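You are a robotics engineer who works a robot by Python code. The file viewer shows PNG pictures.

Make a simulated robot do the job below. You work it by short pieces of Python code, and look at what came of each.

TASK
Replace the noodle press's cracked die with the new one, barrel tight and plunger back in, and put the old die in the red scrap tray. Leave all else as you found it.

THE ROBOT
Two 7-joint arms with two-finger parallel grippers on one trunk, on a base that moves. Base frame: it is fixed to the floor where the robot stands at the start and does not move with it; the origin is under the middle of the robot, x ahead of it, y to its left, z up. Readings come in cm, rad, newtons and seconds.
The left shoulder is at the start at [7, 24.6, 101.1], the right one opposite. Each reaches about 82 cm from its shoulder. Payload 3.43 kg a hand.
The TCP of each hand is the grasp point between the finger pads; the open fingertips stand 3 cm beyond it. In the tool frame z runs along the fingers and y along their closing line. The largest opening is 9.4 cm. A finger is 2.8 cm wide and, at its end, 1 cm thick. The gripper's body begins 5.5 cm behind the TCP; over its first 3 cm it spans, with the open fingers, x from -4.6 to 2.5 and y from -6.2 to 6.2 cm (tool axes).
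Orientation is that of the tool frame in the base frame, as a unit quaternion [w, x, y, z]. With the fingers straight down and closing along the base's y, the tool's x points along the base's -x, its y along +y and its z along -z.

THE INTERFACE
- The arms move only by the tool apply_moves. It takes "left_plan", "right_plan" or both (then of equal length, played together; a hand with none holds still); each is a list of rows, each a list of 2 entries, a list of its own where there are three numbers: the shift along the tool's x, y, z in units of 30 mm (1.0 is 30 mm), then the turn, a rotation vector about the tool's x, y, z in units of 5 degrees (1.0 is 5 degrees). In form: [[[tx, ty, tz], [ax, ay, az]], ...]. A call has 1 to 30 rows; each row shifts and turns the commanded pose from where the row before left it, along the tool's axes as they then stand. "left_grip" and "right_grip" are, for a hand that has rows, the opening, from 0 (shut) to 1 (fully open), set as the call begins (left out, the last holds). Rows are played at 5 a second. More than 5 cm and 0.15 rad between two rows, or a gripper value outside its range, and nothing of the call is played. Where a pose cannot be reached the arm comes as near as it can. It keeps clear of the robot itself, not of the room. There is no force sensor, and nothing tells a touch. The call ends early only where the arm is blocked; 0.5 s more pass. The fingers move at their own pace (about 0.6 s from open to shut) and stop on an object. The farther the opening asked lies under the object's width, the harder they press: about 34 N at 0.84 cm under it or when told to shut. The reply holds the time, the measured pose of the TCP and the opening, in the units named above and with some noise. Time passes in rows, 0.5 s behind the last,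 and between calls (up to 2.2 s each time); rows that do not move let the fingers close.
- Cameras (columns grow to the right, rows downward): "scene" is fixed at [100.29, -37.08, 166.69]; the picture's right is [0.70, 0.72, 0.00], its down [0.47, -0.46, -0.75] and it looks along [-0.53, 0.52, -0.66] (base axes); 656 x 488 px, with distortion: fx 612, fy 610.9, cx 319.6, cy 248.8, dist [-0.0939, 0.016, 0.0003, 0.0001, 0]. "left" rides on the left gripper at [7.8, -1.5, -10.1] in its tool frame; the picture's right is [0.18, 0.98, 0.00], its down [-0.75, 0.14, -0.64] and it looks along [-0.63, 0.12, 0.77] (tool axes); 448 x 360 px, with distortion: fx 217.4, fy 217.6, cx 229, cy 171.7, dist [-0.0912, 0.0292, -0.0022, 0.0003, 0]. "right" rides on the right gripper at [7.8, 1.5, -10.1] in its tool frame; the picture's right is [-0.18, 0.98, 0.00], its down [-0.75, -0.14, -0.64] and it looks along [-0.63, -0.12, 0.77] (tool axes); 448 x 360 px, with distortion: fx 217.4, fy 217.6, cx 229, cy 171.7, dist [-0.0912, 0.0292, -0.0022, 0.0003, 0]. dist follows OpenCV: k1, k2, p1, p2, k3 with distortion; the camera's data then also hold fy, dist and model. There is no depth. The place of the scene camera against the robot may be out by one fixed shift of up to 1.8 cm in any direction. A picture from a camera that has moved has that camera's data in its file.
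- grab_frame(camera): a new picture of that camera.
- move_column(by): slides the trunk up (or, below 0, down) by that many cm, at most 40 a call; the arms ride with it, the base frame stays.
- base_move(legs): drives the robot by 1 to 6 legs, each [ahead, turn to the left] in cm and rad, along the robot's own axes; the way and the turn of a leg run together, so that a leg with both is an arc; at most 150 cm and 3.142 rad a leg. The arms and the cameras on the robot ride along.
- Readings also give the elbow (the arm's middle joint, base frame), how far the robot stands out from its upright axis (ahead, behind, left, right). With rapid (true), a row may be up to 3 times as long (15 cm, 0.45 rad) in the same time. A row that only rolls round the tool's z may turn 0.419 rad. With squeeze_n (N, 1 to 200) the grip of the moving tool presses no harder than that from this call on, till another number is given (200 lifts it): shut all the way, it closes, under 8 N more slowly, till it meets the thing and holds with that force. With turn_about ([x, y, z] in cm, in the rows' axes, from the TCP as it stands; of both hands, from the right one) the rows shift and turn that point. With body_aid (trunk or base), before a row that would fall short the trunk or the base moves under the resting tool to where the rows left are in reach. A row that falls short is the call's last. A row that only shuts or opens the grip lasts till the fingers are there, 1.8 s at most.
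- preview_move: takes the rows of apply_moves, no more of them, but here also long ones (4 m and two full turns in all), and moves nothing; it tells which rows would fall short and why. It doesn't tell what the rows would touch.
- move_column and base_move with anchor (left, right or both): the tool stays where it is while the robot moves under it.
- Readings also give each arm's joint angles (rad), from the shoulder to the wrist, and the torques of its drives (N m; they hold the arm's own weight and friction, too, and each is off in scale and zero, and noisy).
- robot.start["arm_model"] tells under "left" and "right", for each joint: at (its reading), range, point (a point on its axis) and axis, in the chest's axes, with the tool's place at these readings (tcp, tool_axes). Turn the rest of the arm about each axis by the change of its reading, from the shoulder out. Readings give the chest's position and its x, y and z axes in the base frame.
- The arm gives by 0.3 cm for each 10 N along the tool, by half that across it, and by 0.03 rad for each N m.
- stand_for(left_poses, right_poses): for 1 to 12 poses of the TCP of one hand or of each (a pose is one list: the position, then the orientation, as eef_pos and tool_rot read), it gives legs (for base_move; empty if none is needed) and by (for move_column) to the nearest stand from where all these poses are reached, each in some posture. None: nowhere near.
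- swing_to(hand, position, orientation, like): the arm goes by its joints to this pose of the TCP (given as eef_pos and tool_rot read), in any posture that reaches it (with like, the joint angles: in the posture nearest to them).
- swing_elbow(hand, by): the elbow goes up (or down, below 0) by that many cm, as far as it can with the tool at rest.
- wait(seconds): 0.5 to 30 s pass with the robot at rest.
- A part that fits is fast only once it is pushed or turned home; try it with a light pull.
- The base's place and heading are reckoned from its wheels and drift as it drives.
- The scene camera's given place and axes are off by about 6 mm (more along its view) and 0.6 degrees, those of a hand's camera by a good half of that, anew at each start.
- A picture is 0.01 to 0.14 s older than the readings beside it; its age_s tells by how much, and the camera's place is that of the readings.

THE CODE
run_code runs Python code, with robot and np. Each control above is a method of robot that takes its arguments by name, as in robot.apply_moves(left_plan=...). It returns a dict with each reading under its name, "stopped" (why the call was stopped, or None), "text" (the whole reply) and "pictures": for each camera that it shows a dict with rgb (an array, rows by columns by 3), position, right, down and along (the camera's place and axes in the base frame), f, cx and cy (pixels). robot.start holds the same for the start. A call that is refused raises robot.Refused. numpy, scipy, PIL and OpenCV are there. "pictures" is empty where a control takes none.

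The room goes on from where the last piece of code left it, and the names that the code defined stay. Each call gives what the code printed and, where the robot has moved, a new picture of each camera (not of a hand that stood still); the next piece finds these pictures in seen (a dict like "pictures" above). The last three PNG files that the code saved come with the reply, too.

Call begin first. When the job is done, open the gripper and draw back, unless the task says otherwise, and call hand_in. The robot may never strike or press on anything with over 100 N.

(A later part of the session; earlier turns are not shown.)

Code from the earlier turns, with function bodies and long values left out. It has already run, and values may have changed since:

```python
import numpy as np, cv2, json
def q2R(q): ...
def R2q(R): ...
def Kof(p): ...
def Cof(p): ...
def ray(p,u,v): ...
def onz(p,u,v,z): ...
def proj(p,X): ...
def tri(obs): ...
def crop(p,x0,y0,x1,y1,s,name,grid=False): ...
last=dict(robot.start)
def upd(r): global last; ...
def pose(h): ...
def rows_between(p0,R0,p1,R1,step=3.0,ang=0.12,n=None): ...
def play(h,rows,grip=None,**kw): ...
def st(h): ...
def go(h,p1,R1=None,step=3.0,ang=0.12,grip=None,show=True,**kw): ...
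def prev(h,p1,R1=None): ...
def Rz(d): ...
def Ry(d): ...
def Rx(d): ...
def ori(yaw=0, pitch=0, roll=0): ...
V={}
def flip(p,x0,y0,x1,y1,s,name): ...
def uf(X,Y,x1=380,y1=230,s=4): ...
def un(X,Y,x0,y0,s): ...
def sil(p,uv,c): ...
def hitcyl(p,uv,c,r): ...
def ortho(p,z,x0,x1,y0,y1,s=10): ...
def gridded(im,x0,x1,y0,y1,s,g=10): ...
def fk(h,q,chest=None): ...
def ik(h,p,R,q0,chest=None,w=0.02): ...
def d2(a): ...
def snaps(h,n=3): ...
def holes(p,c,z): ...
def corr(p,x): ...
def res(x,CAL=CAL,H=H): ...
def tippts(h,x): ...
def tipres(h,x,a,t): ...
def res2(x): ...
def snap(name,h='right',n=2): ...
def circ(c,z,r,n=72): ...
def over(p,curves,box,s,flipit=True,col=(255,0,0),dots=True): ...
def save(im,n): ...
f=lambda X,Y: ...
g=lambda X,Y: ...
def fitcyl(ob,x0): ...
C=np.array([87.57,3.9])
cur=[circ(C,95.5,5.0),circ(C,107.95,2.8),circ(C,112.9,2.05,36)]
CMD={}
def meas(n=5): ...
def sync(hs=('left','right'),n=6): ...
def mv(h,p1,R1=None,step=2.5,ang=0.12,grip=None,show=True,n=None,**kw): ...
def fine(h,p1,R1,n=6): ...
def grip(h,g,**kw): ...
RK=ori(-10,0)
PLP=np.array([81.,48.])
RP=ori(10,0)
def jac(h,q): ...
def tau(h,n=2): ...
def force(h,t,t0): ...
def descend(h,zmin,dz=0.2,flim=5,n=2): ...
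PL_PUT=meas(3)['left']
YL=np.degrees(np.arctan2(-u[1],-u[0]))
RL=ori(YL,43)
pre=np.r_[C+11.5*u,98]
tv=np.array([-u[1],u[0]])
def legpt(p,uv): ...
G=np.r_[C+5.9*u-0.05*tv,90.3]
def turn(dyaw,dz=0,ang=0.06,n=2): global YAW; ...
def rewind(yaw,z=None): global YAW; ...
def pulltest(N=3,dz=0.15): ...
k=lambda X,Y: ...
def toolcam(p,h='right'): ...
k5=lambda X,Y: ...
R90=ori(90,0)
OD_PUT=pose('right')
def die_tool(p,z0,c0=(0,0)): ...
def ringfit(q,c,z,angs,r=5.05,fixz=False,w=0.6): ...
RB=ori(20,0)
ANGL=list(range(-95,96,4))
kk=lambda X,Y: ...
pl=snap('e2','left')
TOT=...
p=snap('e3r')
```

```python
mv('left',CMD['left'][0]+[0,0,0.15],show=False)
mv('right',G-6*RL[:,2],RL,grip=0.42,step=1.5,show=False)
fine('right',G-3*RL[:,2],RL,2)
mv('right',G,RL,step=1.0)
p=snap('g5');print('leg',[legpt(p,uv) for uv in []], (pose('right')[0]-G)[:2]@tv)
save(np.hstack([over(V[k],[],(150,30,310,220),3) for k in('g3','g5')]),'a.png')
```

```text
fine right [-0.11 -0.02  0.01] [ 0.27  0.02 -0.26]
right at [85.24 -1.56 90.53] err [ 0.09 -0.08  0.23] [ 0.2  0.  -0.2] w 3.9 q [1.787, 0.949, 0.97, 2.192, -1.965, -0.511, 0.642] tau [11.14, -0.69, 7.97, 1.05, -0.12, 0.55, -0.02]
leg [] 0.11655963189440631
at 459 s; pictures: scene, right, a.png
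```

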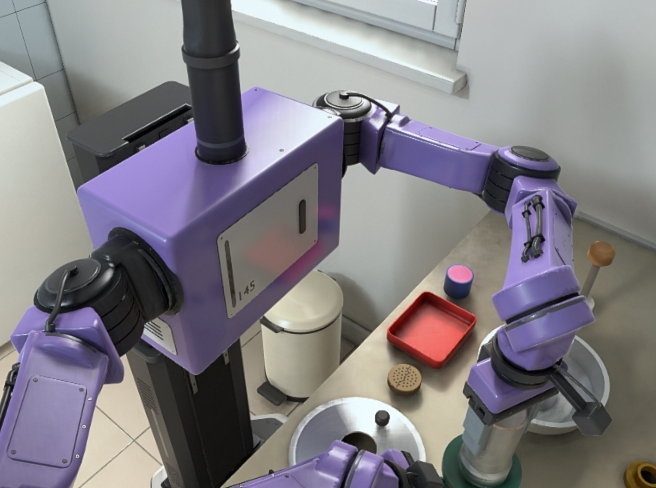

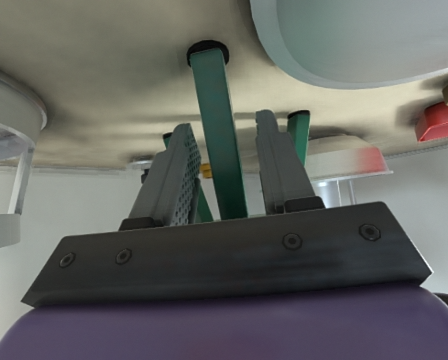

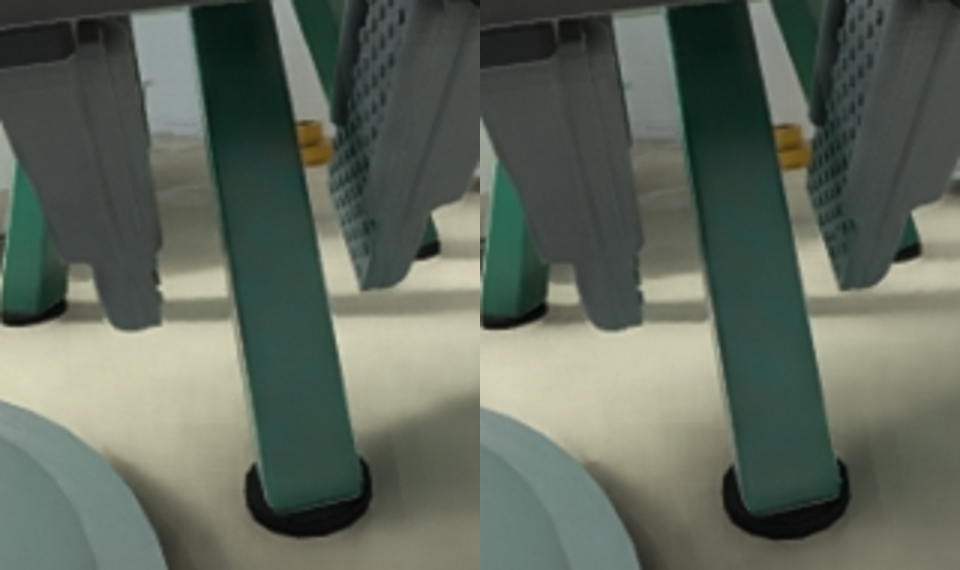

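```python
grip('right',0.0,squeeze_n=15)
grip('right',0.0,squeeze_n=200)
RHOLD=meas(2)['right'];TR0,_=tau('right',4)
stop=False
for s_ in range(2):
    rewind(20,105.6)
    for i in range(11):
        if not turn(-20,-0.018,ang=0.1,n=1): stop=True;break
        TOT+=20
        if abs(last['left_joint torques'][6])>0.3: stop=True;break
    if stop: break
print(TOT)
```

```text
right width 2.04 [85.2  -1.58 90.54] tau [12.29, -1.85, 9.02, 1.02, -0.12, 0.95, 0.08]
right width 2.04 [85.2  -1.57 90.54] tau [12.76, -2.09, 9.19, 1.08, -0.02, 0.93, -0.05]
left width 7.51 [ 87.6    4.   106.01] tau [16.59, 0.47, 7.28, 0.5, 0.08, 0.01, 0.02]
rewound [ 87.48   3.84 105.95] [2.244, 0.066, 1.005, 1.445, -0.361, -1.504, 1.696]
left width 5.52 [ 87.58   3.99 105.93] tau [14.17, 3.16, 6.13, -5.07, 0.43, 0.45, -0.04]
yaw 0 lag -0.1 P [ 87.58   3.99 105.91] zc 105.58 t7 -0.09 Fr [ 3.3 -2.9 -0.6  0.3  0.5  0.8] rp [ 0.    0.   -0.01] w 5.52 2.04 q7 1.407
yaw -20 lag -0.2 P [ 87.58   3.99 105.9 ] zc 105.56 t7 -0.05 Fr [ 2.7 -2.5  1.4 -0.4  0.9  0.6] rp [ 0.    0.01 -0.01] w 5.52 2.04 q7 1.122
yaw -40 lag -0.4 P [ 87.58   3.99 105.88] zc 105.55 t7 -0.06 Fr [ 2.  -3.3  0.9  0.2  0.8  1.1] rp [0.   0.01 0.  ] w 5.52 2.04 q7 0.831
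yaw -60 lag -0.3 P [ 87.55   3.83 105.91] zc 105.53 t7 -0.08 Fr [ 2.2 -0.9  2.  -0.5  0.9  0.7] rp [0.   0.01 0.  ] w 5.52 2.04 q7 0.534
yaw -80 lag -0.4 P [ 87.55   3.83 105.9 ] zc 105.51 t7 -0.08 Fr [ 2.4 -1.6  0.9  0.   0.9  1. ] rp [0.   0.01 0.  ] w 5.52 2.04 q7 0.237
yaw -100 lag -0.3 P [ 87.56   3.83 105.88] zc 105.49 t7 -0.09 Fr [ 1.1 -1.   1.7 -0.5  0.9  0.7] rp [0.   0.01 0.  ] w 5.52 2.04 q7 -0.065
yaw -120 lag -0.3 P [ 87.55   3.82 105.86] zc 105.47 t7 -0.08 Fr [-1.3 -0.1  0.8 -0.3  0.2 -0. ] rp [-0.01  0.01  0.  ] w 5.52 2.04 q7 -0.353
yaw -140 lag -0.3 P [ 87.67   3.9  105.88] zc 105.46 t7 -0.05 Fr [ 0.4 -0.5  1.1 -0.1  0.4  0.4] rp [-0.01  0.01  0.  ] w 5.52 2.04 q7 -0.651
yaw -160 lag -0.4 P [ 87.67   3.9  105.86] zc 105.44 t7 -0.10 Fr [-1.5  2.6 -1.2 -0.1 -0.6 -0.7] rp [-0.01  0.01  0.  ] w 5.52 2.04 q7 -0.953
yaw -180 lag -0.2 P [ 87.68   3.9  105.84] zc 105.42 t7 -0.09 Fr [-1.6 -1.5  0.3  0.2 -0.6 -0.6] rp [-0.01  0.01  0.  ] w 5.52 2.04 q7 -1.251
yaw -200 lag -0.3 P [ 87.68   3.9  105.83] zc 105.40 t7 -0.10 Fr [-1.2  1.1 -1.6  0.3 -0.6 -0.4] rp [-0.01  0.02  0.  ] w 5.52 2.04 q7 -1.548
left width 7.51 [ 87.44   3.79 105.9 ] tau [15.48, -0.31, 7.48, -0.31, -0.09, 0.03, -0.07]
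rewound [ 87.48   3.92 106.08] [2.248, 0.068, 1.005, 1.447, -0.356, -1.506, 1.696]
left width 5.58 [ 87.52   3.97 106.08] tau [14.32, 4.1, 5.42, -5.76, -0.05, 0.43, -0.04]
yaw 0 lag -0.3 P [ 87.52   3.98 106.07] zc 105.58 t7 -0.10 Fr [ 2.3 -0.8  0.8 -0.2  0.3  0.1] rp [-0.01  0.02  0.  ] w 5.58 2.04 q7 1.412
yaw -20 lag -0.4 P [ 87.47   3.97 106.01] zc 105.56 t7 -0.06 Fr [ 2.9 -1.1 -0.4  0.4  0.1  0.3] rp [-0.01  0.02  0.01] w 5.58 2.04 q7 1.124
yaw -40 lag -0.3 P [ 87.47   3.97 105.99] zc 105.55 t7 -0.02 Fr [ 1.5  1.   1.3 -0.2  0.2  0.1] rp [-0.01  0.02  0.01] w 5.58 2.04 q7 0.829
yaw -60 lag -0.3 P [ 87.48   3.98 105.98] zc 105.53 t7 -0.07 Fr [ 1.4 -1.   0.9  0.3  0.5  0.7] rp [-0.01  0.02  0.01] w 5.57 2.04 q7 0.536
yaw -80 lag -0.3 P [ 87.48   3.98 105.96] zc 105.51 t7 -0.07 Fr [-1.3 -1.  -0.8  0.6 -0.7 -0.5] rp [-0.01  0.02  0.01] w 5.57 2.04 q7 0.239
yaw -100 lag -0.2 P [ 87.54   3.94 105.94] zc 105.49 t7 -0.09 Fr [ 1.4  2.  -2.4  0.3 -0.6 -0.5] rp [-0.01  0.02  0.01] w 5.57 2.04 q7 -0.061
yaw -120 lag -0.3 P [ 87.55   3.94 105.92] zc 105.47 t7 -0.08 Fr [ 1.5  0.1  0.  -0.1  0.2  0. ] rp [-0.01  0.03  0.01] w 5.57 2.04 q7 -0.358
yaw -140 lag -0.2 P [ 87.55   3.94 105.9 ] zc 105.46 t7 -0.04 Fr [ 0.3 -2.4  1.3  0.2  0.3  0.4] rp [-0.04  0.01 -0.01] w 5.57 2.04 q7 -0.658
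yaw -160 lag -0.5 P [ 87.55   3.94 105.89] zc 105.44 t7 -0.09 Fr [-2.1 -1.2  1.7  0.2 -0.1 -0. ] rp [-0.04  0.02 -0.01] w 5.57 2.04 q7 -0.953
yaw -180 lag -0.1 P [ 87.54   4.   105.8 ] zc 105.42 t7 0.08 Fr [ 0.1  1.7  0.6 -0.4  0.1 -0.1] rp [-0.03  0.02 -0.01] w 5.57 2.04 q7 -1.244
yaw -200 lag -0.3 P [ 87.54   4.   105.79] zc 105.40 t7 -0.01 Fr [-3.1  0.3  0.7  0.1 -0.5 -0.5] rp [-0.03  0.02 -0.01] w 5.57 2.04 q7 -1.539
660
at 505 s; pictures: scene, right
```

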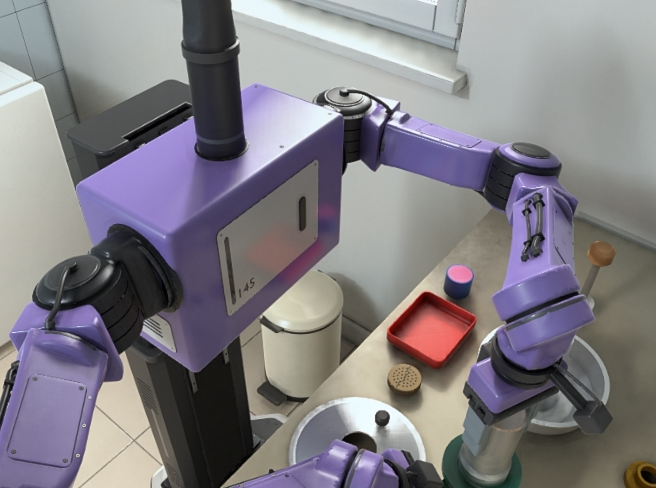

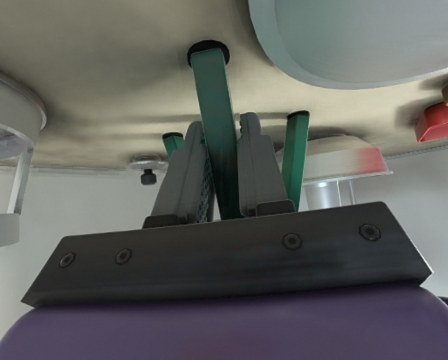

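```python
rewind(20,105.2)
for i in range(40):
    t7=abs(last['left_joint torques'][6]) if i else 0
    d=5 if t7<0.25 else 2
    if not turn(-d,-0.001*d,ang=0.05,n=2): break
    TOT+=d
    if abs(last['left_joint torques'][6])>0.65: break
print(TOT)
```

```text
left width 7.48 [ 87.35   3.96 106.04] tau [15.49, 0.55, 7.4, -0.21, 0.03, 0.05, 0.0]
left at [ 87.4    3.95 105.98] err [-0.17  0.05  0.78] [ 0.5 -0.   0.6] w 7.48 q [1.99, 0.175, 1.299, 1.454, -0.604, -1.74, 0.66] tau [14.68, 1.96, 6.6, -3.57, 0.05, 0.08, -0.07]
rewound [ 87.54   3.87 105.76] [2.217, 0.079, 1.023, 1.452, -0.398, -1.503, 1.714]
left width 5.59 [ 87.58   3.96 105.72] tau [15.63, 4.57, 5.98, -6.34, -0.1, 0.3, -0.05]
yaw 15 lag -0.3 P [ 87.57   3.96 105.72] zc 105.20 t7 0.00 Fr [ 0.1 -0.9 -0.1  0.2 -0.5 -0.6] rp [-0.04  0.01  0.  ] w 5.59 2.04 q7 1.635
yaw 10 lag -0.3 P [ 87.57   3.96 105.72] zc 105.19 t7 -0.01 Fr [ 2.9  1.3  0.6 -0.2  0.8  0.8] rp [-0.04  0.01  0.  ] w 5.59 2.04 q7 1.578
yaw 5 lag -0.4 P [ 87.57   3.96 105.71] zc 105.19 t7 -0.06 Fr [ 2.7 -1.   0.2  0.2  0.7  0.7] rp [-0.04  0.01  0.  ] w 5.59 2.04 q7 1.501
yaw 0 lag -0.3 P [ 87.56   3.96 105.71] zc 105.18 t7 -0.03 Fr [-0.7  2.1 -0.4  0.  -0.3 -0.4] rp [-0.04  0.01 -0.01] w 5.59 2.04 q7 1.424
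yaw -5 lag -0.5 P [ 87.56   3.96 105.71] zc 105.18 t7 -0.11 Fr [-0.3  2.7  0.1 -0.1 -0.3 -0.4] rp [-0.03  0.02 -0.01] w 5.59 2.04 q7 1.351
yaw -10 lag -0.2 P [ 87.56   3.96 105.7 ] zc 105.17 t7 -0.07 Fr [-1.3  2.6  0.2  0.  -0.6 -0.7] rp [-0.03  0.02 -0.01] w 5.59 2.04 q7 1.285
yaw -15 lag -0.4 P [ 87.56   3.96 105.7 ] zc 105.17 t7 -0.08 Fr [ 1.9 -1.4  0.3  0.4  0.4  0.6] rp [-0.03  0.02 -0.01] w 5.59 2.04 q7 1.211
yaw -20 lag -0.5 P [ 87.57   3.96 105.7 ] zc 105.16 t7 -0.01 Fr [ 0.6  3.3  0.2 -0.  -0.3 -0.3] rp [-0.03  0.01  0.  ] w 5.59 2.04 q7 1.134
yaw -25 lag -0.5 P [ 87.57   3.96 105.7 ] zc 105.16 t7 -0.06 Fr [ 1.   3.8  0.3 -0.1 -0.1 -0.3] rp [-0.02  0.01  0.  ] w 5.61 2.04 q7 1.07
yaw -30 lag -0.7 P [ 87.57   3.96 105.69] zc 105.15 t7 -0.04 Fr [-0.5  2.1  0.6  0.1 -0.3 -0.3] rp [-0.02  0.01  0.  ] w 5.63 2.04 q7 0.997
yaw -35 lag -0.6 P [ 87.57   3.97 105.69] zc 105.15 t7 -0.07 Fr [ 0.5  3.3  0.9 -0.1 -0.3 -0.4] rp [-0.02  0.01  0.  ] w 5.6 2.04 q7 0.918
yaw -40 lag -0.6 P [ 87.57   3.97 105.69] zc 105.14 t7 -0.06 Fr [ 2.1  2.1  2.  -0.   0.3  0.3] rp [-0.02  0.01  0.  ] w 5.6 2.04 q7 0.852
yaw -45 lag -0.5 P [ 87.57   3.97 105.68] zc 105.14 t7 0.02 Fr [ 3.8  2.3  1.2 -0.4  0.5  0.2] rp [-0.02  0.02  0.  ] w 5.6 2.04 q7 0.773
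yaw -50 lag -0.4 P [ 87.57   3.98 105.68] zc 105.13 t7 -0.01 Fr [ 2.5  0.   1.1 -0.   0.3  0.2] rp [-0.03  0.03  0.  ] w 5.6 2.04 q7 0.693
yaw -55 lag -0.6 P [ 87.57   3.98 105.68] zc 105.13 t7 0.01 Fr [ 0.4 -0.3  0.6  0.3 -0.2 -0.1] rp [-0.03  0.03  0.  ] w 5.6 2.04 q7 0.632
yaw -60 lag -0.4 P [ 87.57   3.98 105.67] zc 105.12 t7 -0.04 Fr [ 2.  -1.4  2.  -0.   0.7  0.7] rp [-0.03  0.03  0.  ] w 5.6 2.04 q7 0.555
yaw -65 lag -0.6 P [ 87.57   3.98 105.67] zc 105.12 t7 -0.04 Fr [ 0.9  2.1  0.  -0.1 -0.3 -0.4] rp [-0.03  0.03  0.  ] w 5.6 2.04 q7 0.478
yaw -70 lag -0.5 P [ 87.52   3.94 105.69] zc 105.11 t7 -0.06 Fr [ 3.2  1.1  1.1 -0.4  0.8  0.5] rp [-0.03  0.03  0.  ] w 5.6 2.04 q7 0.4
yaw -75 lag -1.4 P [ 87.64   3.9  105.65] zc 105.11 t7 -0.61 Fr [ 1.4  1.9  0.9 -0.1  1.   0.6] rp [-0.05  0.03  0.  ] w 5.6 2.04 q7 0.346
yaw -77 lag -2.4 P [ 87.68   3.83 105.61] zc 105.10 t7 -1.17 Fr [-4.7  2.3 -0.5  0.2 -0.2 -0.8] rp [-0.26  0.01 -0.09] w 5.6 2.07 q7 0.33
757
at 538 s; pictures: scene, left
```

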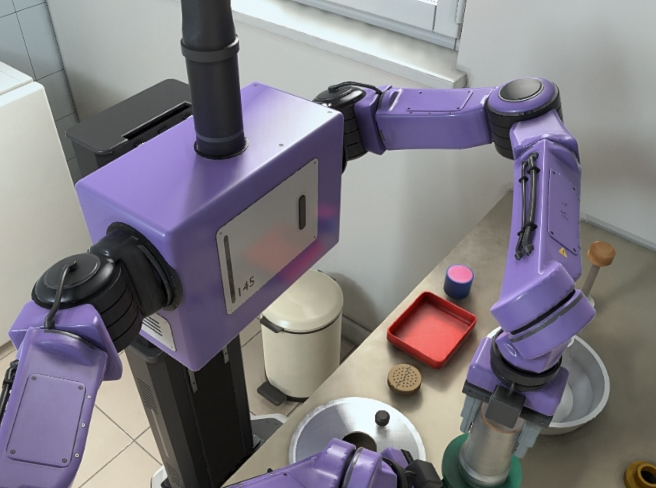

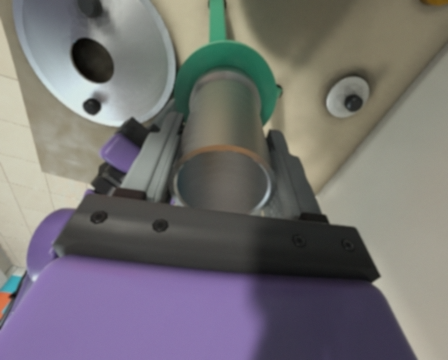

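```python
upd(robot.wait(seconds=1));print(last['left_joint torques'])
turn(1.5,0.4,n=2)
print('lifts:',pulltest(5))
grip('left',0.85)
mv('left',np.r_[C,116],step=1.5,show=False)
grip('right',0.42)
mv('right',G-6*RL[:,2],RL,step=1.5,show=False)
mv('right',pre,ori(YL,35),grip=0.55,show=False)
p=snap('e4r')
save(np.hstack([over(V[k],cur[:1],(170,110,300,220),5) for k in('g2','e4r')]),'a.png')
```

```text
[16.91, 1.17, 9.56, -1.81, 0.58, -0.61, -1.21]
yaw -75.5 lag -1.3 P [ 87.72   3.89 105.62] zc 105.50 t7 -0.68 Fr [-2.7  1.3  3.3 -0.1  0.4  0.2] rp [-0.14  0.01  0.12] w 5.6 2.07 q7 0.335
zc 105.65 [ 87.74   3.9  105.65] FL [-1.7  2.5 -3.3]
zc 105.80 [ 87.62   3.96 105.69] FL [ 0.6  0.7 -4.2]
zc 105.95 [ 87.6    4.03 105.88] FL [-1.3  2.9 -7.5]
lifts: False
left width 8.0 [ 87.56   3.92 106.38] tau [15.23, 2.16, 7.43, -2.49, 0.09, 0.08, -0.05]
left at [ 87.66   4.07 116.67] err [0.09 0.17 0.67] [-0.1 -0.1  0.5] w 8.0 q [2.119, 0.14, 1.424, 1.272, -0.34, -2.056, 0.354] tau [14.64, 2.74, 6.26, -4.24, -0.02, -0.02, -0.02]
right width 3.95 [85.13 -1.51 90.63] tau [12.05, -0.76, 7.67, 0.85, 0.05, 0.57, -0.09]
at 551 s; pictures: scene, right, left, a.png
```

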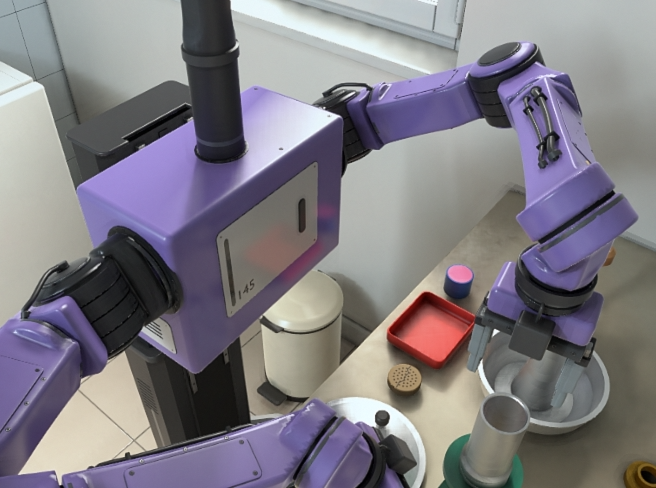

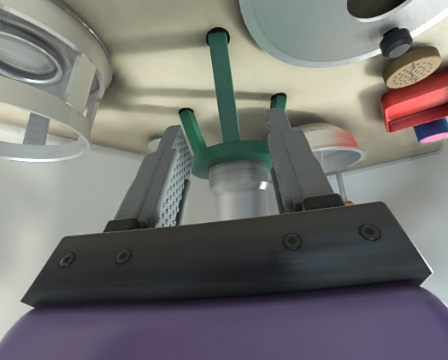

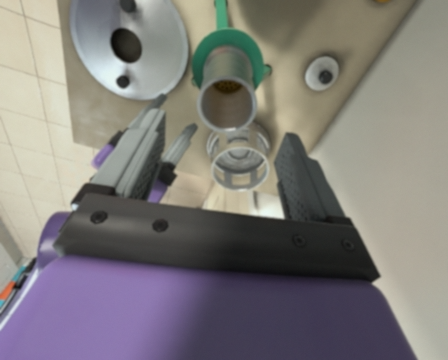

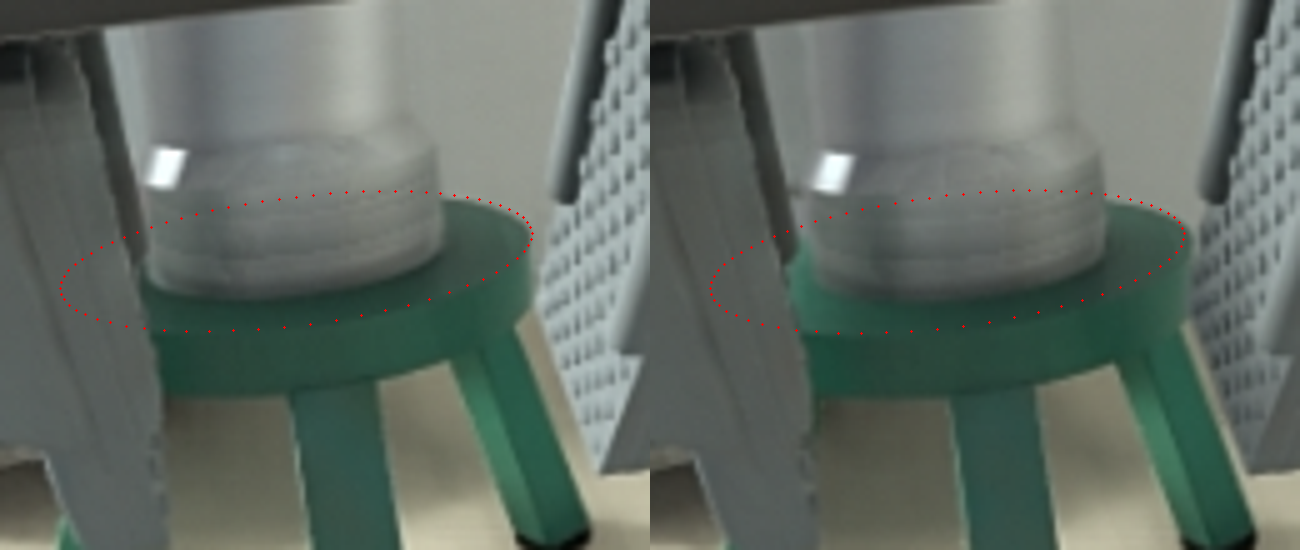

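```python
sync(n=2)
mv('left',np.r_[C+[0,10],122],ori(-40,0),show=False)
mv('left',np.r_[PLP,118],RP,show=False)
mv('left',np.r_[PLP,106],RP,show=False)
pl=snap('k9','left')
mv('right',[83,-9,108],ori(YL,25),show=False)
mv('right',[84,-5,119],ori(YL,15),show=False)
mv('right',np.r_[C,114],ori(80,0),show=False);p=snap('m1')
mv('right',np.r_[C,114],ori(-10,0),show=False);p=snap('m2')
mv('right',np.r_[C+[4,0],118],ori(0,0),show=False);p=snap('m3')
A=list(range(0,360,5))
for k_ in('m1','m2','m3'): print(ringfit(V[k_],C,95.2,A,fixz=True,w=0.8))
cm=[circ(C,107.95,2.8),circ(C,107.95,2.45)]
save(np.hstack([over(V[k],cm,(180,20,280,160),5) for k in('m1','m2','m3')]),'a.png')
save(over(pl,[circ(PL_PUT[0],100.35,2.05,36),circ(PL_PUT[0],87.5,2.4,36)],(170,20,290,170),5),'b.png')
```

```text
right at [ 83.92  -5.15 118.41] err [-0.08 -0.15 -0.59] [-0.2  0.2 -0. ] w 5.13 q [2.505, 0.756, 1.126, 1.908, -0.407, -1.606, 0.482] tau [11.26, -1.9, 6.98, -4.41, 0.1, 0.27, -0.03]
(array([87.816,  3.903, 95.2  ]), 43, np.float64(0.084))
(array([87.904,  3.903, 95.2  ]), 39, np.float64(0.06))
(array([87.999,  3.886, 95.2  ]), 23, np.float64(0.171))
at 568 s; pictures: scene, right, left, a.png, b.png
```

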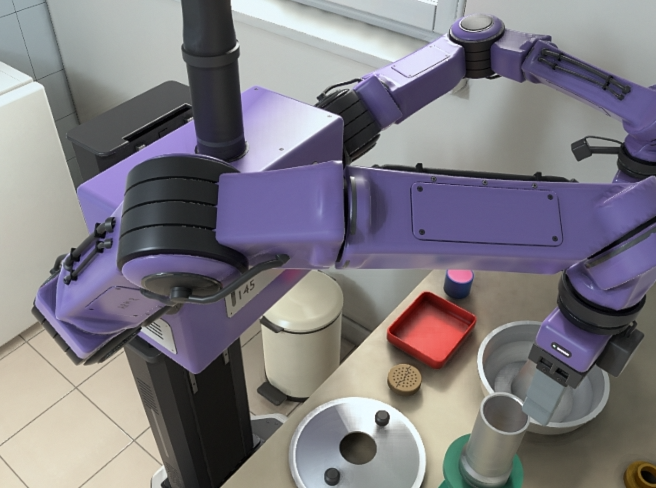

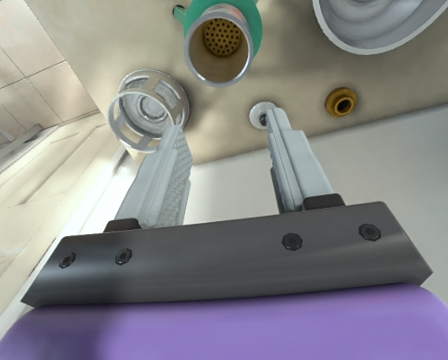

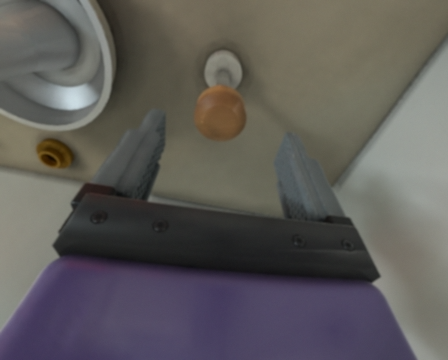

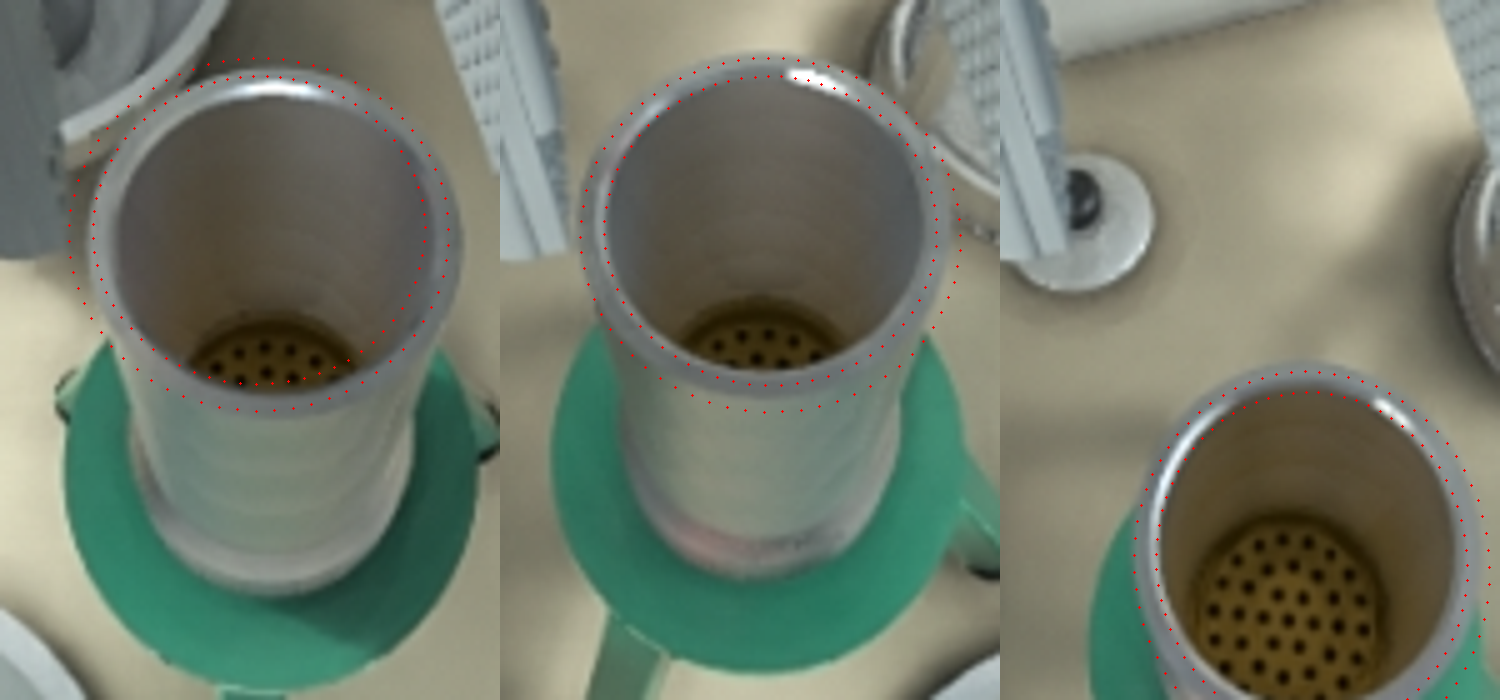

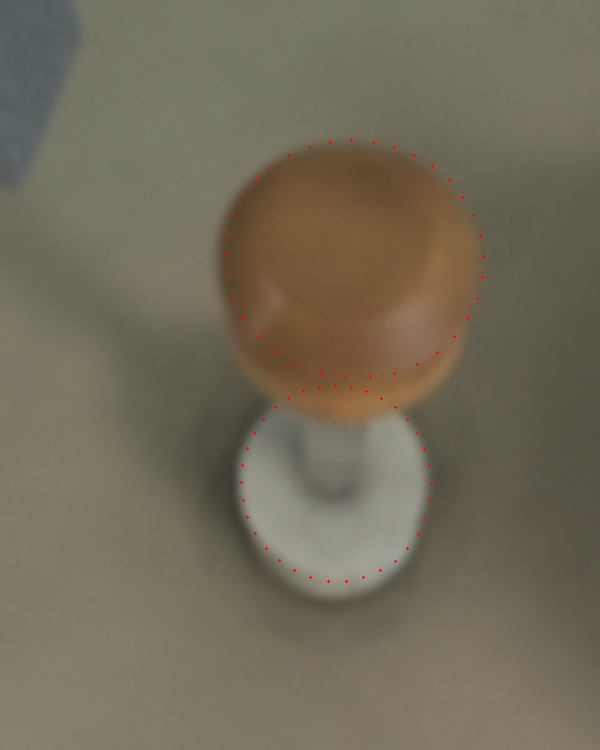

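```python
C2=np.array([87.8,3.92])
mv('right',[86,-8,120],ori(45,10),show=False)
mv('right',[84,-16,116],ori(70,24),grip=1.0,show=False)
PK=PL_PUT[0][:2]+[0,0.08]
fine('left',np.r_[PK,104.5],RP,2)
mv('left',np.r_[PK,99.7],RP,step=1.0)
pl=snap('k10','left')
save(np.hstack([over(V[k],[],(160,40,290,210),4) for k in('k7','k10')]),'a.png')
```

```text
fine left [-0.13  0.17 -0.19] [-0.11 -0.01 -0.02]
left at [81.27 47.9  99.55] err [ 0.22  0.   -0.15] [-0.1 -0.  -0. ] w 8.0 q [2.269, 1.241, 0.812, 1.724, -0.834, -1.747, 0.953] tau [10.72, -6.13, 7.39, -1.67, -0.04, 0.13, -0.08]
at 576 s; pictures: scene, right, left, a.png
```

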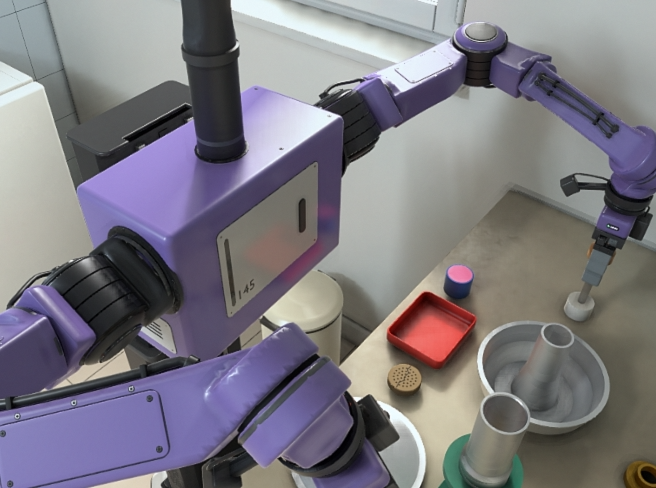

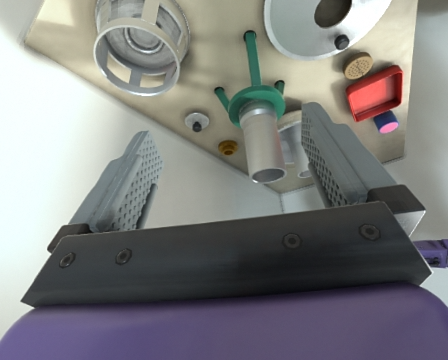

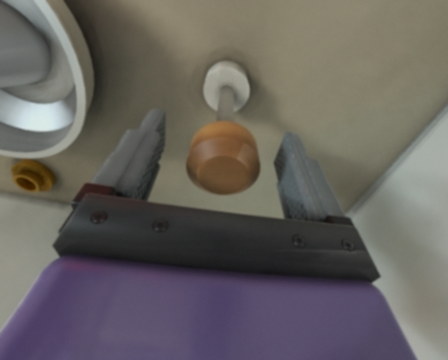

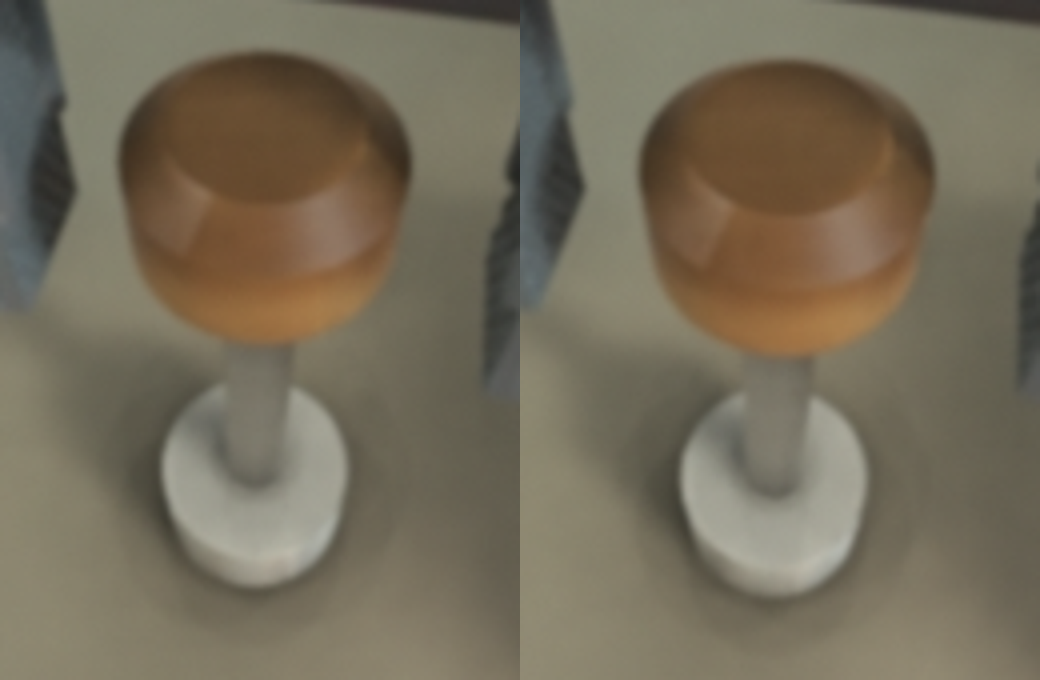

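```python
mv('left',CMD['left'][0]+[-0.17,-0.03,0.05],show=False)
grip('left',0.0,squeeze_n=25)
mv('left',np.r_[PK,104],RP,step=1,show=False)
pl=snap('k11','left')
mv('left',np.r_[PK,125],RP,show=False)
mv('left',np.r_[C2,125],RK,show=False)
fine('left',np.r_[C2,123.5],RK,2)
pl=snap('k12','left');p=snap('k12r')
save(np.hstack([over(V['k5'],[],(180,20,280,130),6),over(pl,[],(180,20,280,130),6)]),'a.png')
save(over(p,[],(225,145,305,215),12),'b.png')
```

```text
left width 4.14 [81.1  47.78 99.59] tau [11.18, -6.18, 7.74, -1.59, -0.03, 0.08, -0.01]
fine left [-0.01  0.04  0.08] [ 0.2  -0.36  0.02]
at 590 s; pictures: scene, left, a.png, b.png
```

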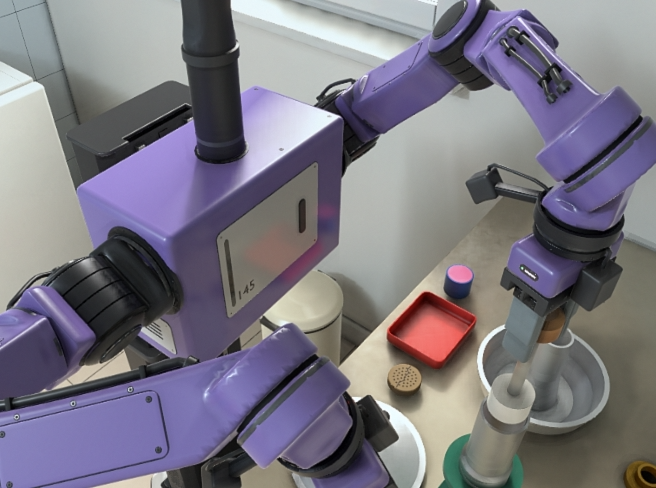

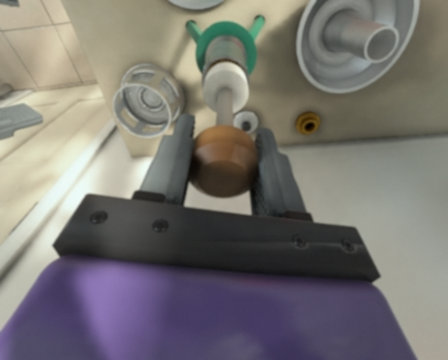

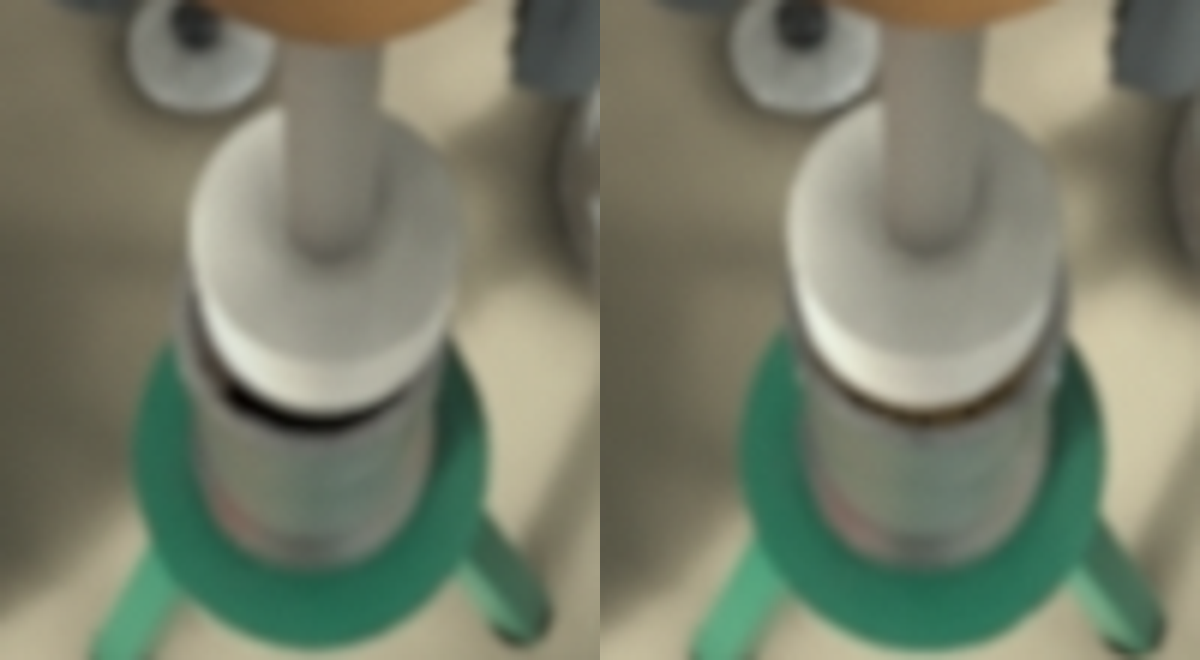

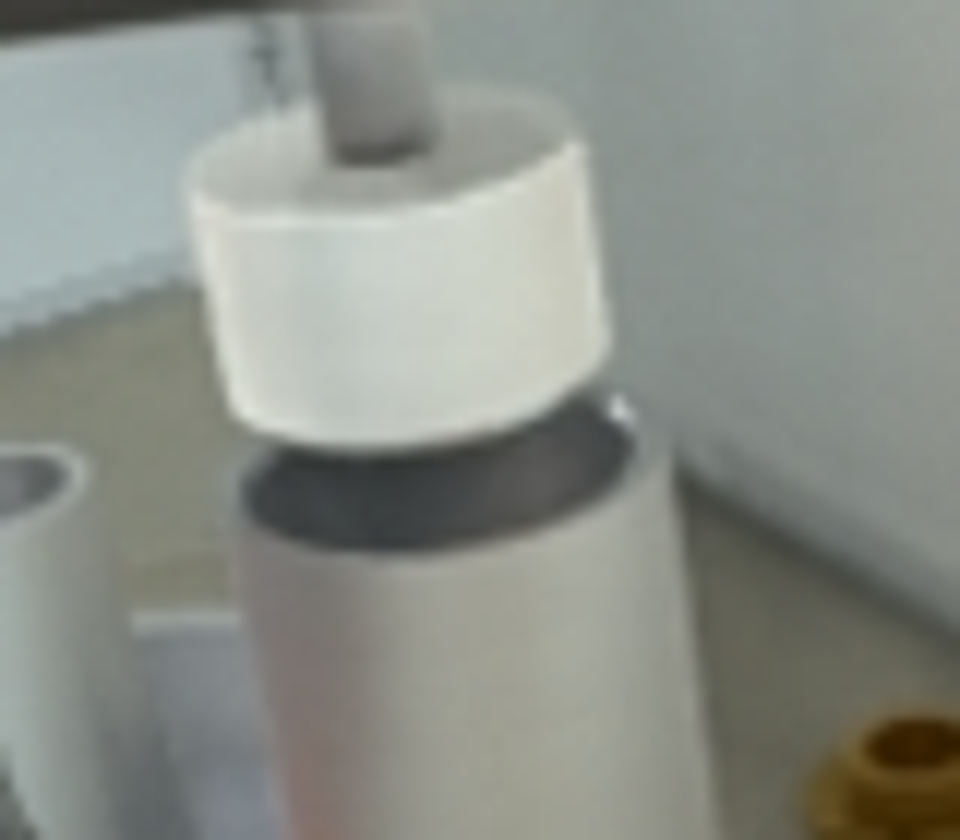

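```python
k12=lambda X,Y:uf(X,Y,305,215,12)
p=V['k12r']
for n,uv in [('piston L',(222,380)),('piston R',(610,335)),('piston Ltop',(187,200)),('piston Rtop',(587,145)),('barrel L',(222,510)),('barrel R',(669,435)),('barrel L2',(278,820)),('barrel R2',(722,820)),('bore L',(240,500)),('bore R',(637,440))]:
    print(n,np.round(sil(p,k12(*uv),C2),2))
print('view dir',((C2-p['position'][:2])/np.linalg.norm(C2-p['position'][:2])).round(2))
pl=V['k12'];kl=lambda X,Y:uf(X-600,Y,280,130,6)
q=toolcam(pl,'left')
a,b=onz(q,*kl(787,228),12.2),onz(q,*kl(1062,228),12.2);print('piston top y',(a+b)/2)
a,b=onz(q,*kl(785,330),15.6),onz(q,*kl(1069,330),15.6);print('mouth y',(a+b)/2)
a,b=onz(q,*kl(741,450),28.2),onz(q,*kl(1106,450),28.2);print('ring y',(a+b)/2)
```

```text
piston L [  2.22 109.44]
piston R [  2.48 109.18]
piston Ltop [  2.18 111.72]
piston Rtop [  2.53 111.62]
barrel L [  2.55 107.79]
barrel R [  3.02 107.76]
barrel L2 [  2.72 103.34]
barrel R2 [  3.02 102.03]
bore L [  2.32 107.86]
bore R [  2.62 107.74]
view dir [0.28 0.96]
piston top y [-0.06244068  0.01793585 12.2       ]
mouth y [ 0.66477148 -0.21034964 15.6       ]
ring y [ 0.28401947 -0.24623556 28.2       ]
at 590 s; pictures: none, as the robot has not moved
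```

```python
for k_,z in (('k3',17.0),('k4',21.05),('k5',29.4),('k12',28.35)):
    print(k_,V[k_]['tcp'][0],ringfit(toolcam(V[k_],'left'),(0,0),z,ANGL,fixz=True,w=1.0))
mv('left',CMD['left'][0]+RK@np.array([0,-0.12,0.6]),RK,show=False)
pl=snap('k13','left');p=snap('k13r')
print(ringfit(toolcam(pl,'left'),(0,0),27.75,ANGL,fixz=True,w=1.0))
descend('left',121.2,0.2,3.5)
pl=snap('k14','left');p=snap('k14r')
save(np.hstack([over(V['k13'],[],(180,20,280,130),6),over(pl,[],(180,20,280,130),6)]),'a.png')
save(np.hstack([over(V[k],[],(225,145,305,215),8) for k in('k13r','k14r')]),'b.png')
```

```text
k3 [ 87.55   3.78 112.23] (array([-0.169, -0.088, 17.   ]), 40, np.float64(0.1))
k4 [ 87.71   3.81 116.26] (array([-0.186, -0.057, 21.05 ]), 40, np.float64(0.091))
k5 [ 87.35   3.66 124.6 ] (array([-0.309,  0.126, 29.4  ]), 40, np.float64(0.1))
k12 [ 87.79   3.95 123.58] (array([-0.216, -0.195, 28.35 ]), 40, np.float64(0.094))
(array([-0.167, -0.19 , 27.75 ]), 40, np.float64(0.095))
z cmd 122.70 meas [ 87.59   3.86 122.84] F [ 1.6 -0.7  0.5] M [ 0.13  0.43 -0.03]
z cmd 122.50 meas [ 88.02   3.89 122.55] F [ 1.3 -0.6  0.3] M [ 0.12  0.33 -0.03]
z cmd 122.30 meas [ 87.84   3.91 122.3 ] F [1.3 0.4 0.4] M [-0.08  0.38 -0.04]
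z cmd 122.10 meas [ 87.73   3.96 122.29] F [0.2 0.1 2. ] M [-0.22  0.06 -0.01]
z cmd 121.90 meas [ 87.82   4.   121.93] F [-1.2  0.2 -1.6] M [-0.51 -0.41 -0.06]
z cmd 121.70 meas [ 87.78   3.9  121.83] F [ 2.4 -1.6  0.5] M [ 0.    0.46 -0.01]
z cmd 121.50 meas [ 87.71   3.91 121.61] F [-0.8  0.7 -1. ] M [-0.52 -0.22 -0.05]
z cmd 121.30 meas [ 87.66   3.91 121.49] F [ 0.4 -0.  -0.2] M [-0.22  0.02 -0.05]
at 600 s; pictures: scene, left, a.png, b.png
```

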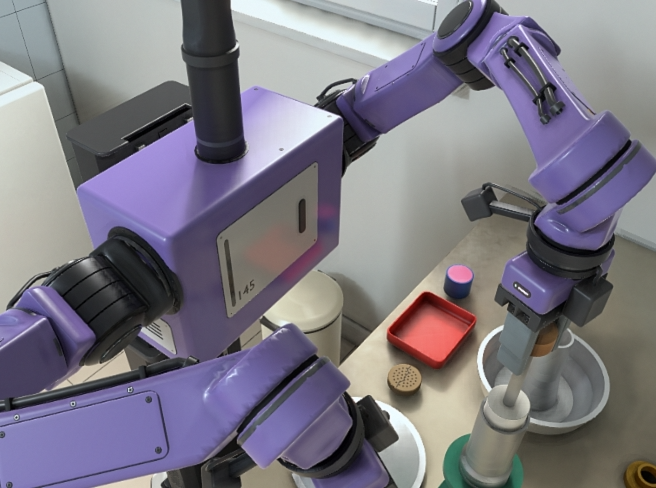

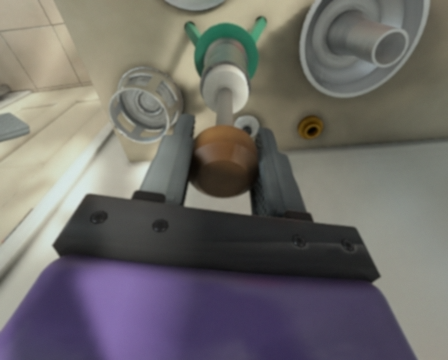

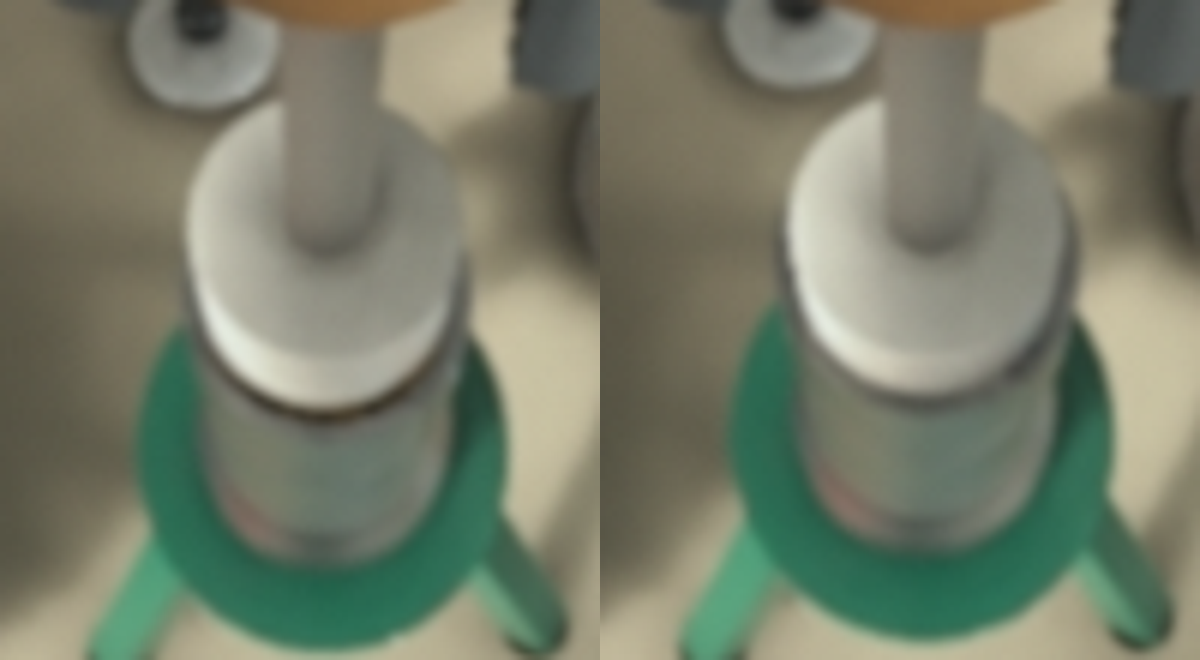

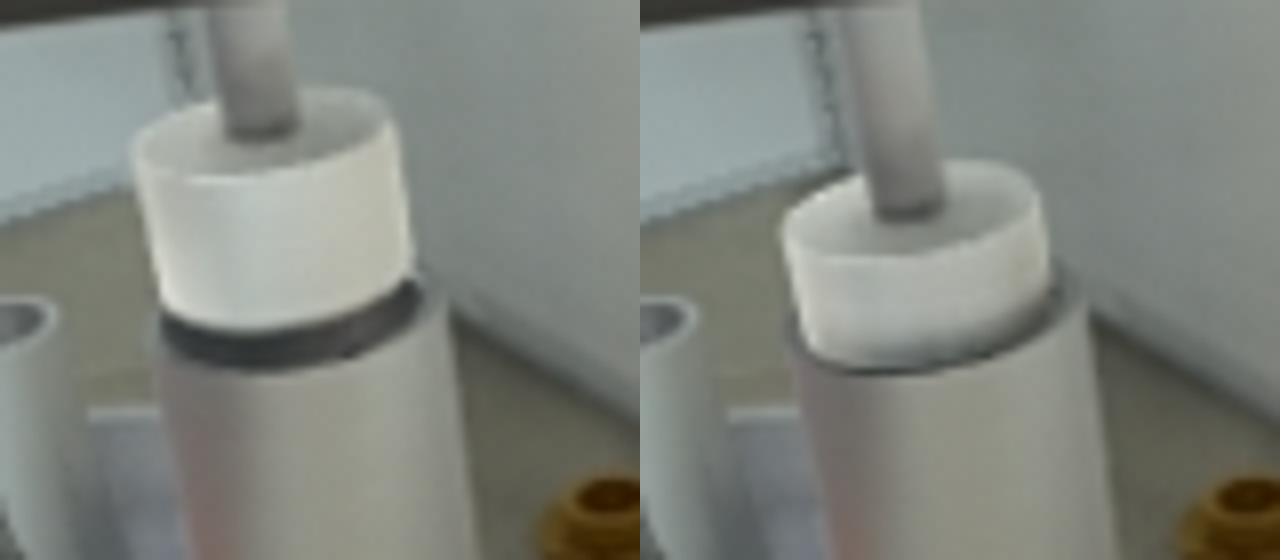

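```python
hit=descend('left',113.0,0.8,5)
if not hit: hit=descend('left',111.2,0.2,3.5)
print(hit)
```

```text
z cmd 120.50 meas [ 87.68   3.9  120.5 ] F [ 2.1 -1.2  1.1] M [0.35 0.6  0.05]
z cmd 119.70 meas [ 87.78   3.98 119.82] F [ 0.2  0.4 -0.1] M [0.03 0.02 0.01]
z cmd 118.90 meas [ 87.68   3.86 119.  ] F [ 1.8 -0.8  0.4] M [0.35 0.42 0.02]
z cmd 118.10 meas [ 87.72   3.92 118.21] F [ 2.  -1.1  1.3] M [ 0.13  0.41 -0.  ]
z cmd 117.30 meas [ 87.78   4.02 117.5 ] F [ 3.1 -1.6  1.4] M [0.22 0.61 0.03]
z cmd 116.50 meas [ 87.68   3.96 116.58] F [ 2.5 -1.1  0.3] M [-0.    0.23 -0.01]
z cmd 115.70 meas [ 87.82   3.98 115.68] F [ 3.7 -1.8  1. ] M [0.3  0.69 0.02]
z cmd 114.90 meas [ 87.68   3.94 115.  ] F [ 4.  -0.7  0.5] M [0.13 0.74 0.02]
z cmd 114.10 meas [ 87.69   3.99 114.26] F [ 5.8 -2.3  0.8] M [0.41 1.15 0.08]
z cmd 113.30 meas [ 87.7    4.04 113.43] F [ 5.4 -1.4  0.4] M [0.17 0.96 0.01]
z cmd 113.10 meas [ 87.68   4.08 113.4 ] F [-0.4 -0.8  0.7] M [-0.11 -0.02 -0.  ]
z cmd 112.90 meas [ 87.75   4.04 113.22] F [0.2 0.1 0.1] M [-0.18  0.06 -0.03]
z cmd 112.70 meas [ 87.62   4.04 112.75] F [-1.3  0.7 -0.3] M [-0.2  -0.27  0.01]
z cmd 112.50 meas [ 87.68   3.98 112.61] F [-0.5  1.3 -0.9] M [-0.09  0.02 -0.01]
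z cmd 112.30 meas [ 87.76   4.   112.46] F [-1.7  0.6  0.6] M [-0.27 -0.02 -0.02]
z cmd 112.10 meas [ 87.74   3.92 112.14] F [-0.5  0.5 -0.1] M [-0.05  0.12 -0.05]
z cmd 111.90 meas [ 87.77   4.11 112.11] F [-1.2  0.7  1.4] M [-0.45 -0.23  0.  ]
z cmd 111.70 meas [ 87.76   4.06 112.11] F [0.3 1.1 6.5] M [-0.1   0.42  0.03]
True
at 622 s; pictures: scene, left
```

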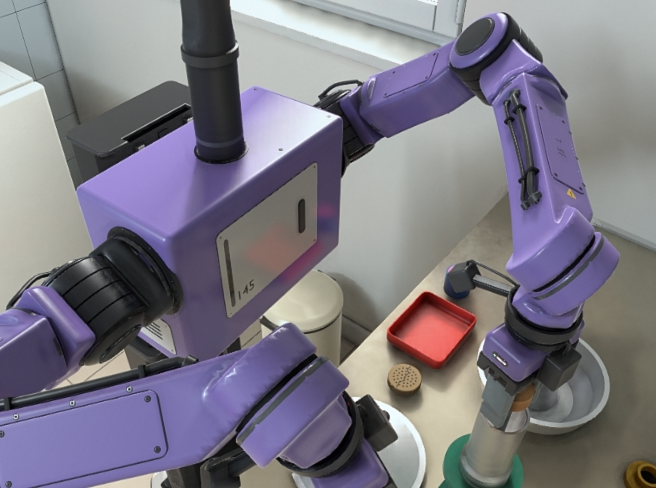

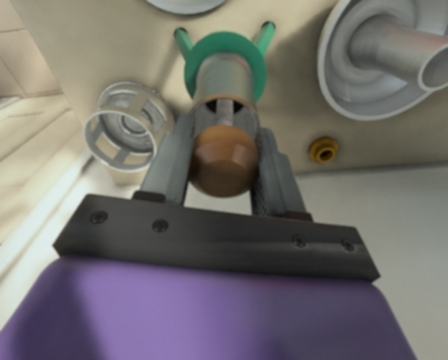

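```python
mv('left',CMD['left'][0]+[0,0,0.2],show=False)
grip('left',0.55);grip('left',0.85)
mv('left',np.r_[C2,124],RK,step=1.5,show=False)
p=snap('k15r')
mv('left',[86,40,124],ori(5,5),grip=1.0,show=False)
sync('right',2)
mv('right',[76,-10,116],ori(80,5),show=False)
mv('right',[70,10,110],R90,grip=0.78,show=False)
mv('right',np.r_[OD_PUT[0][:2],96],R90,show=False)
p=snap('t4')
save(np.hstack([over(V[k],[],(170,20,330,220),4) for k in('k1r','k15r')]),'a.png')
save(over(p,[circ(OD_PUT[0],86.8,2.65)],(130,20,400,220),4),'b.png')
```

```text
left width 5.16 [ 87.78   3.9  112.03] tau [14.44, 3.8, 5.03, -5.7, -0.04, 0.1, 0.0]
left width 7.94 [ 87.81   3.83 111.94] tau [14.0, 3.74, 4.64, -5.63, 0.02, 0.04, -0.03]
at 636 s; pictures: scene, right, left, a.png, b.png
```

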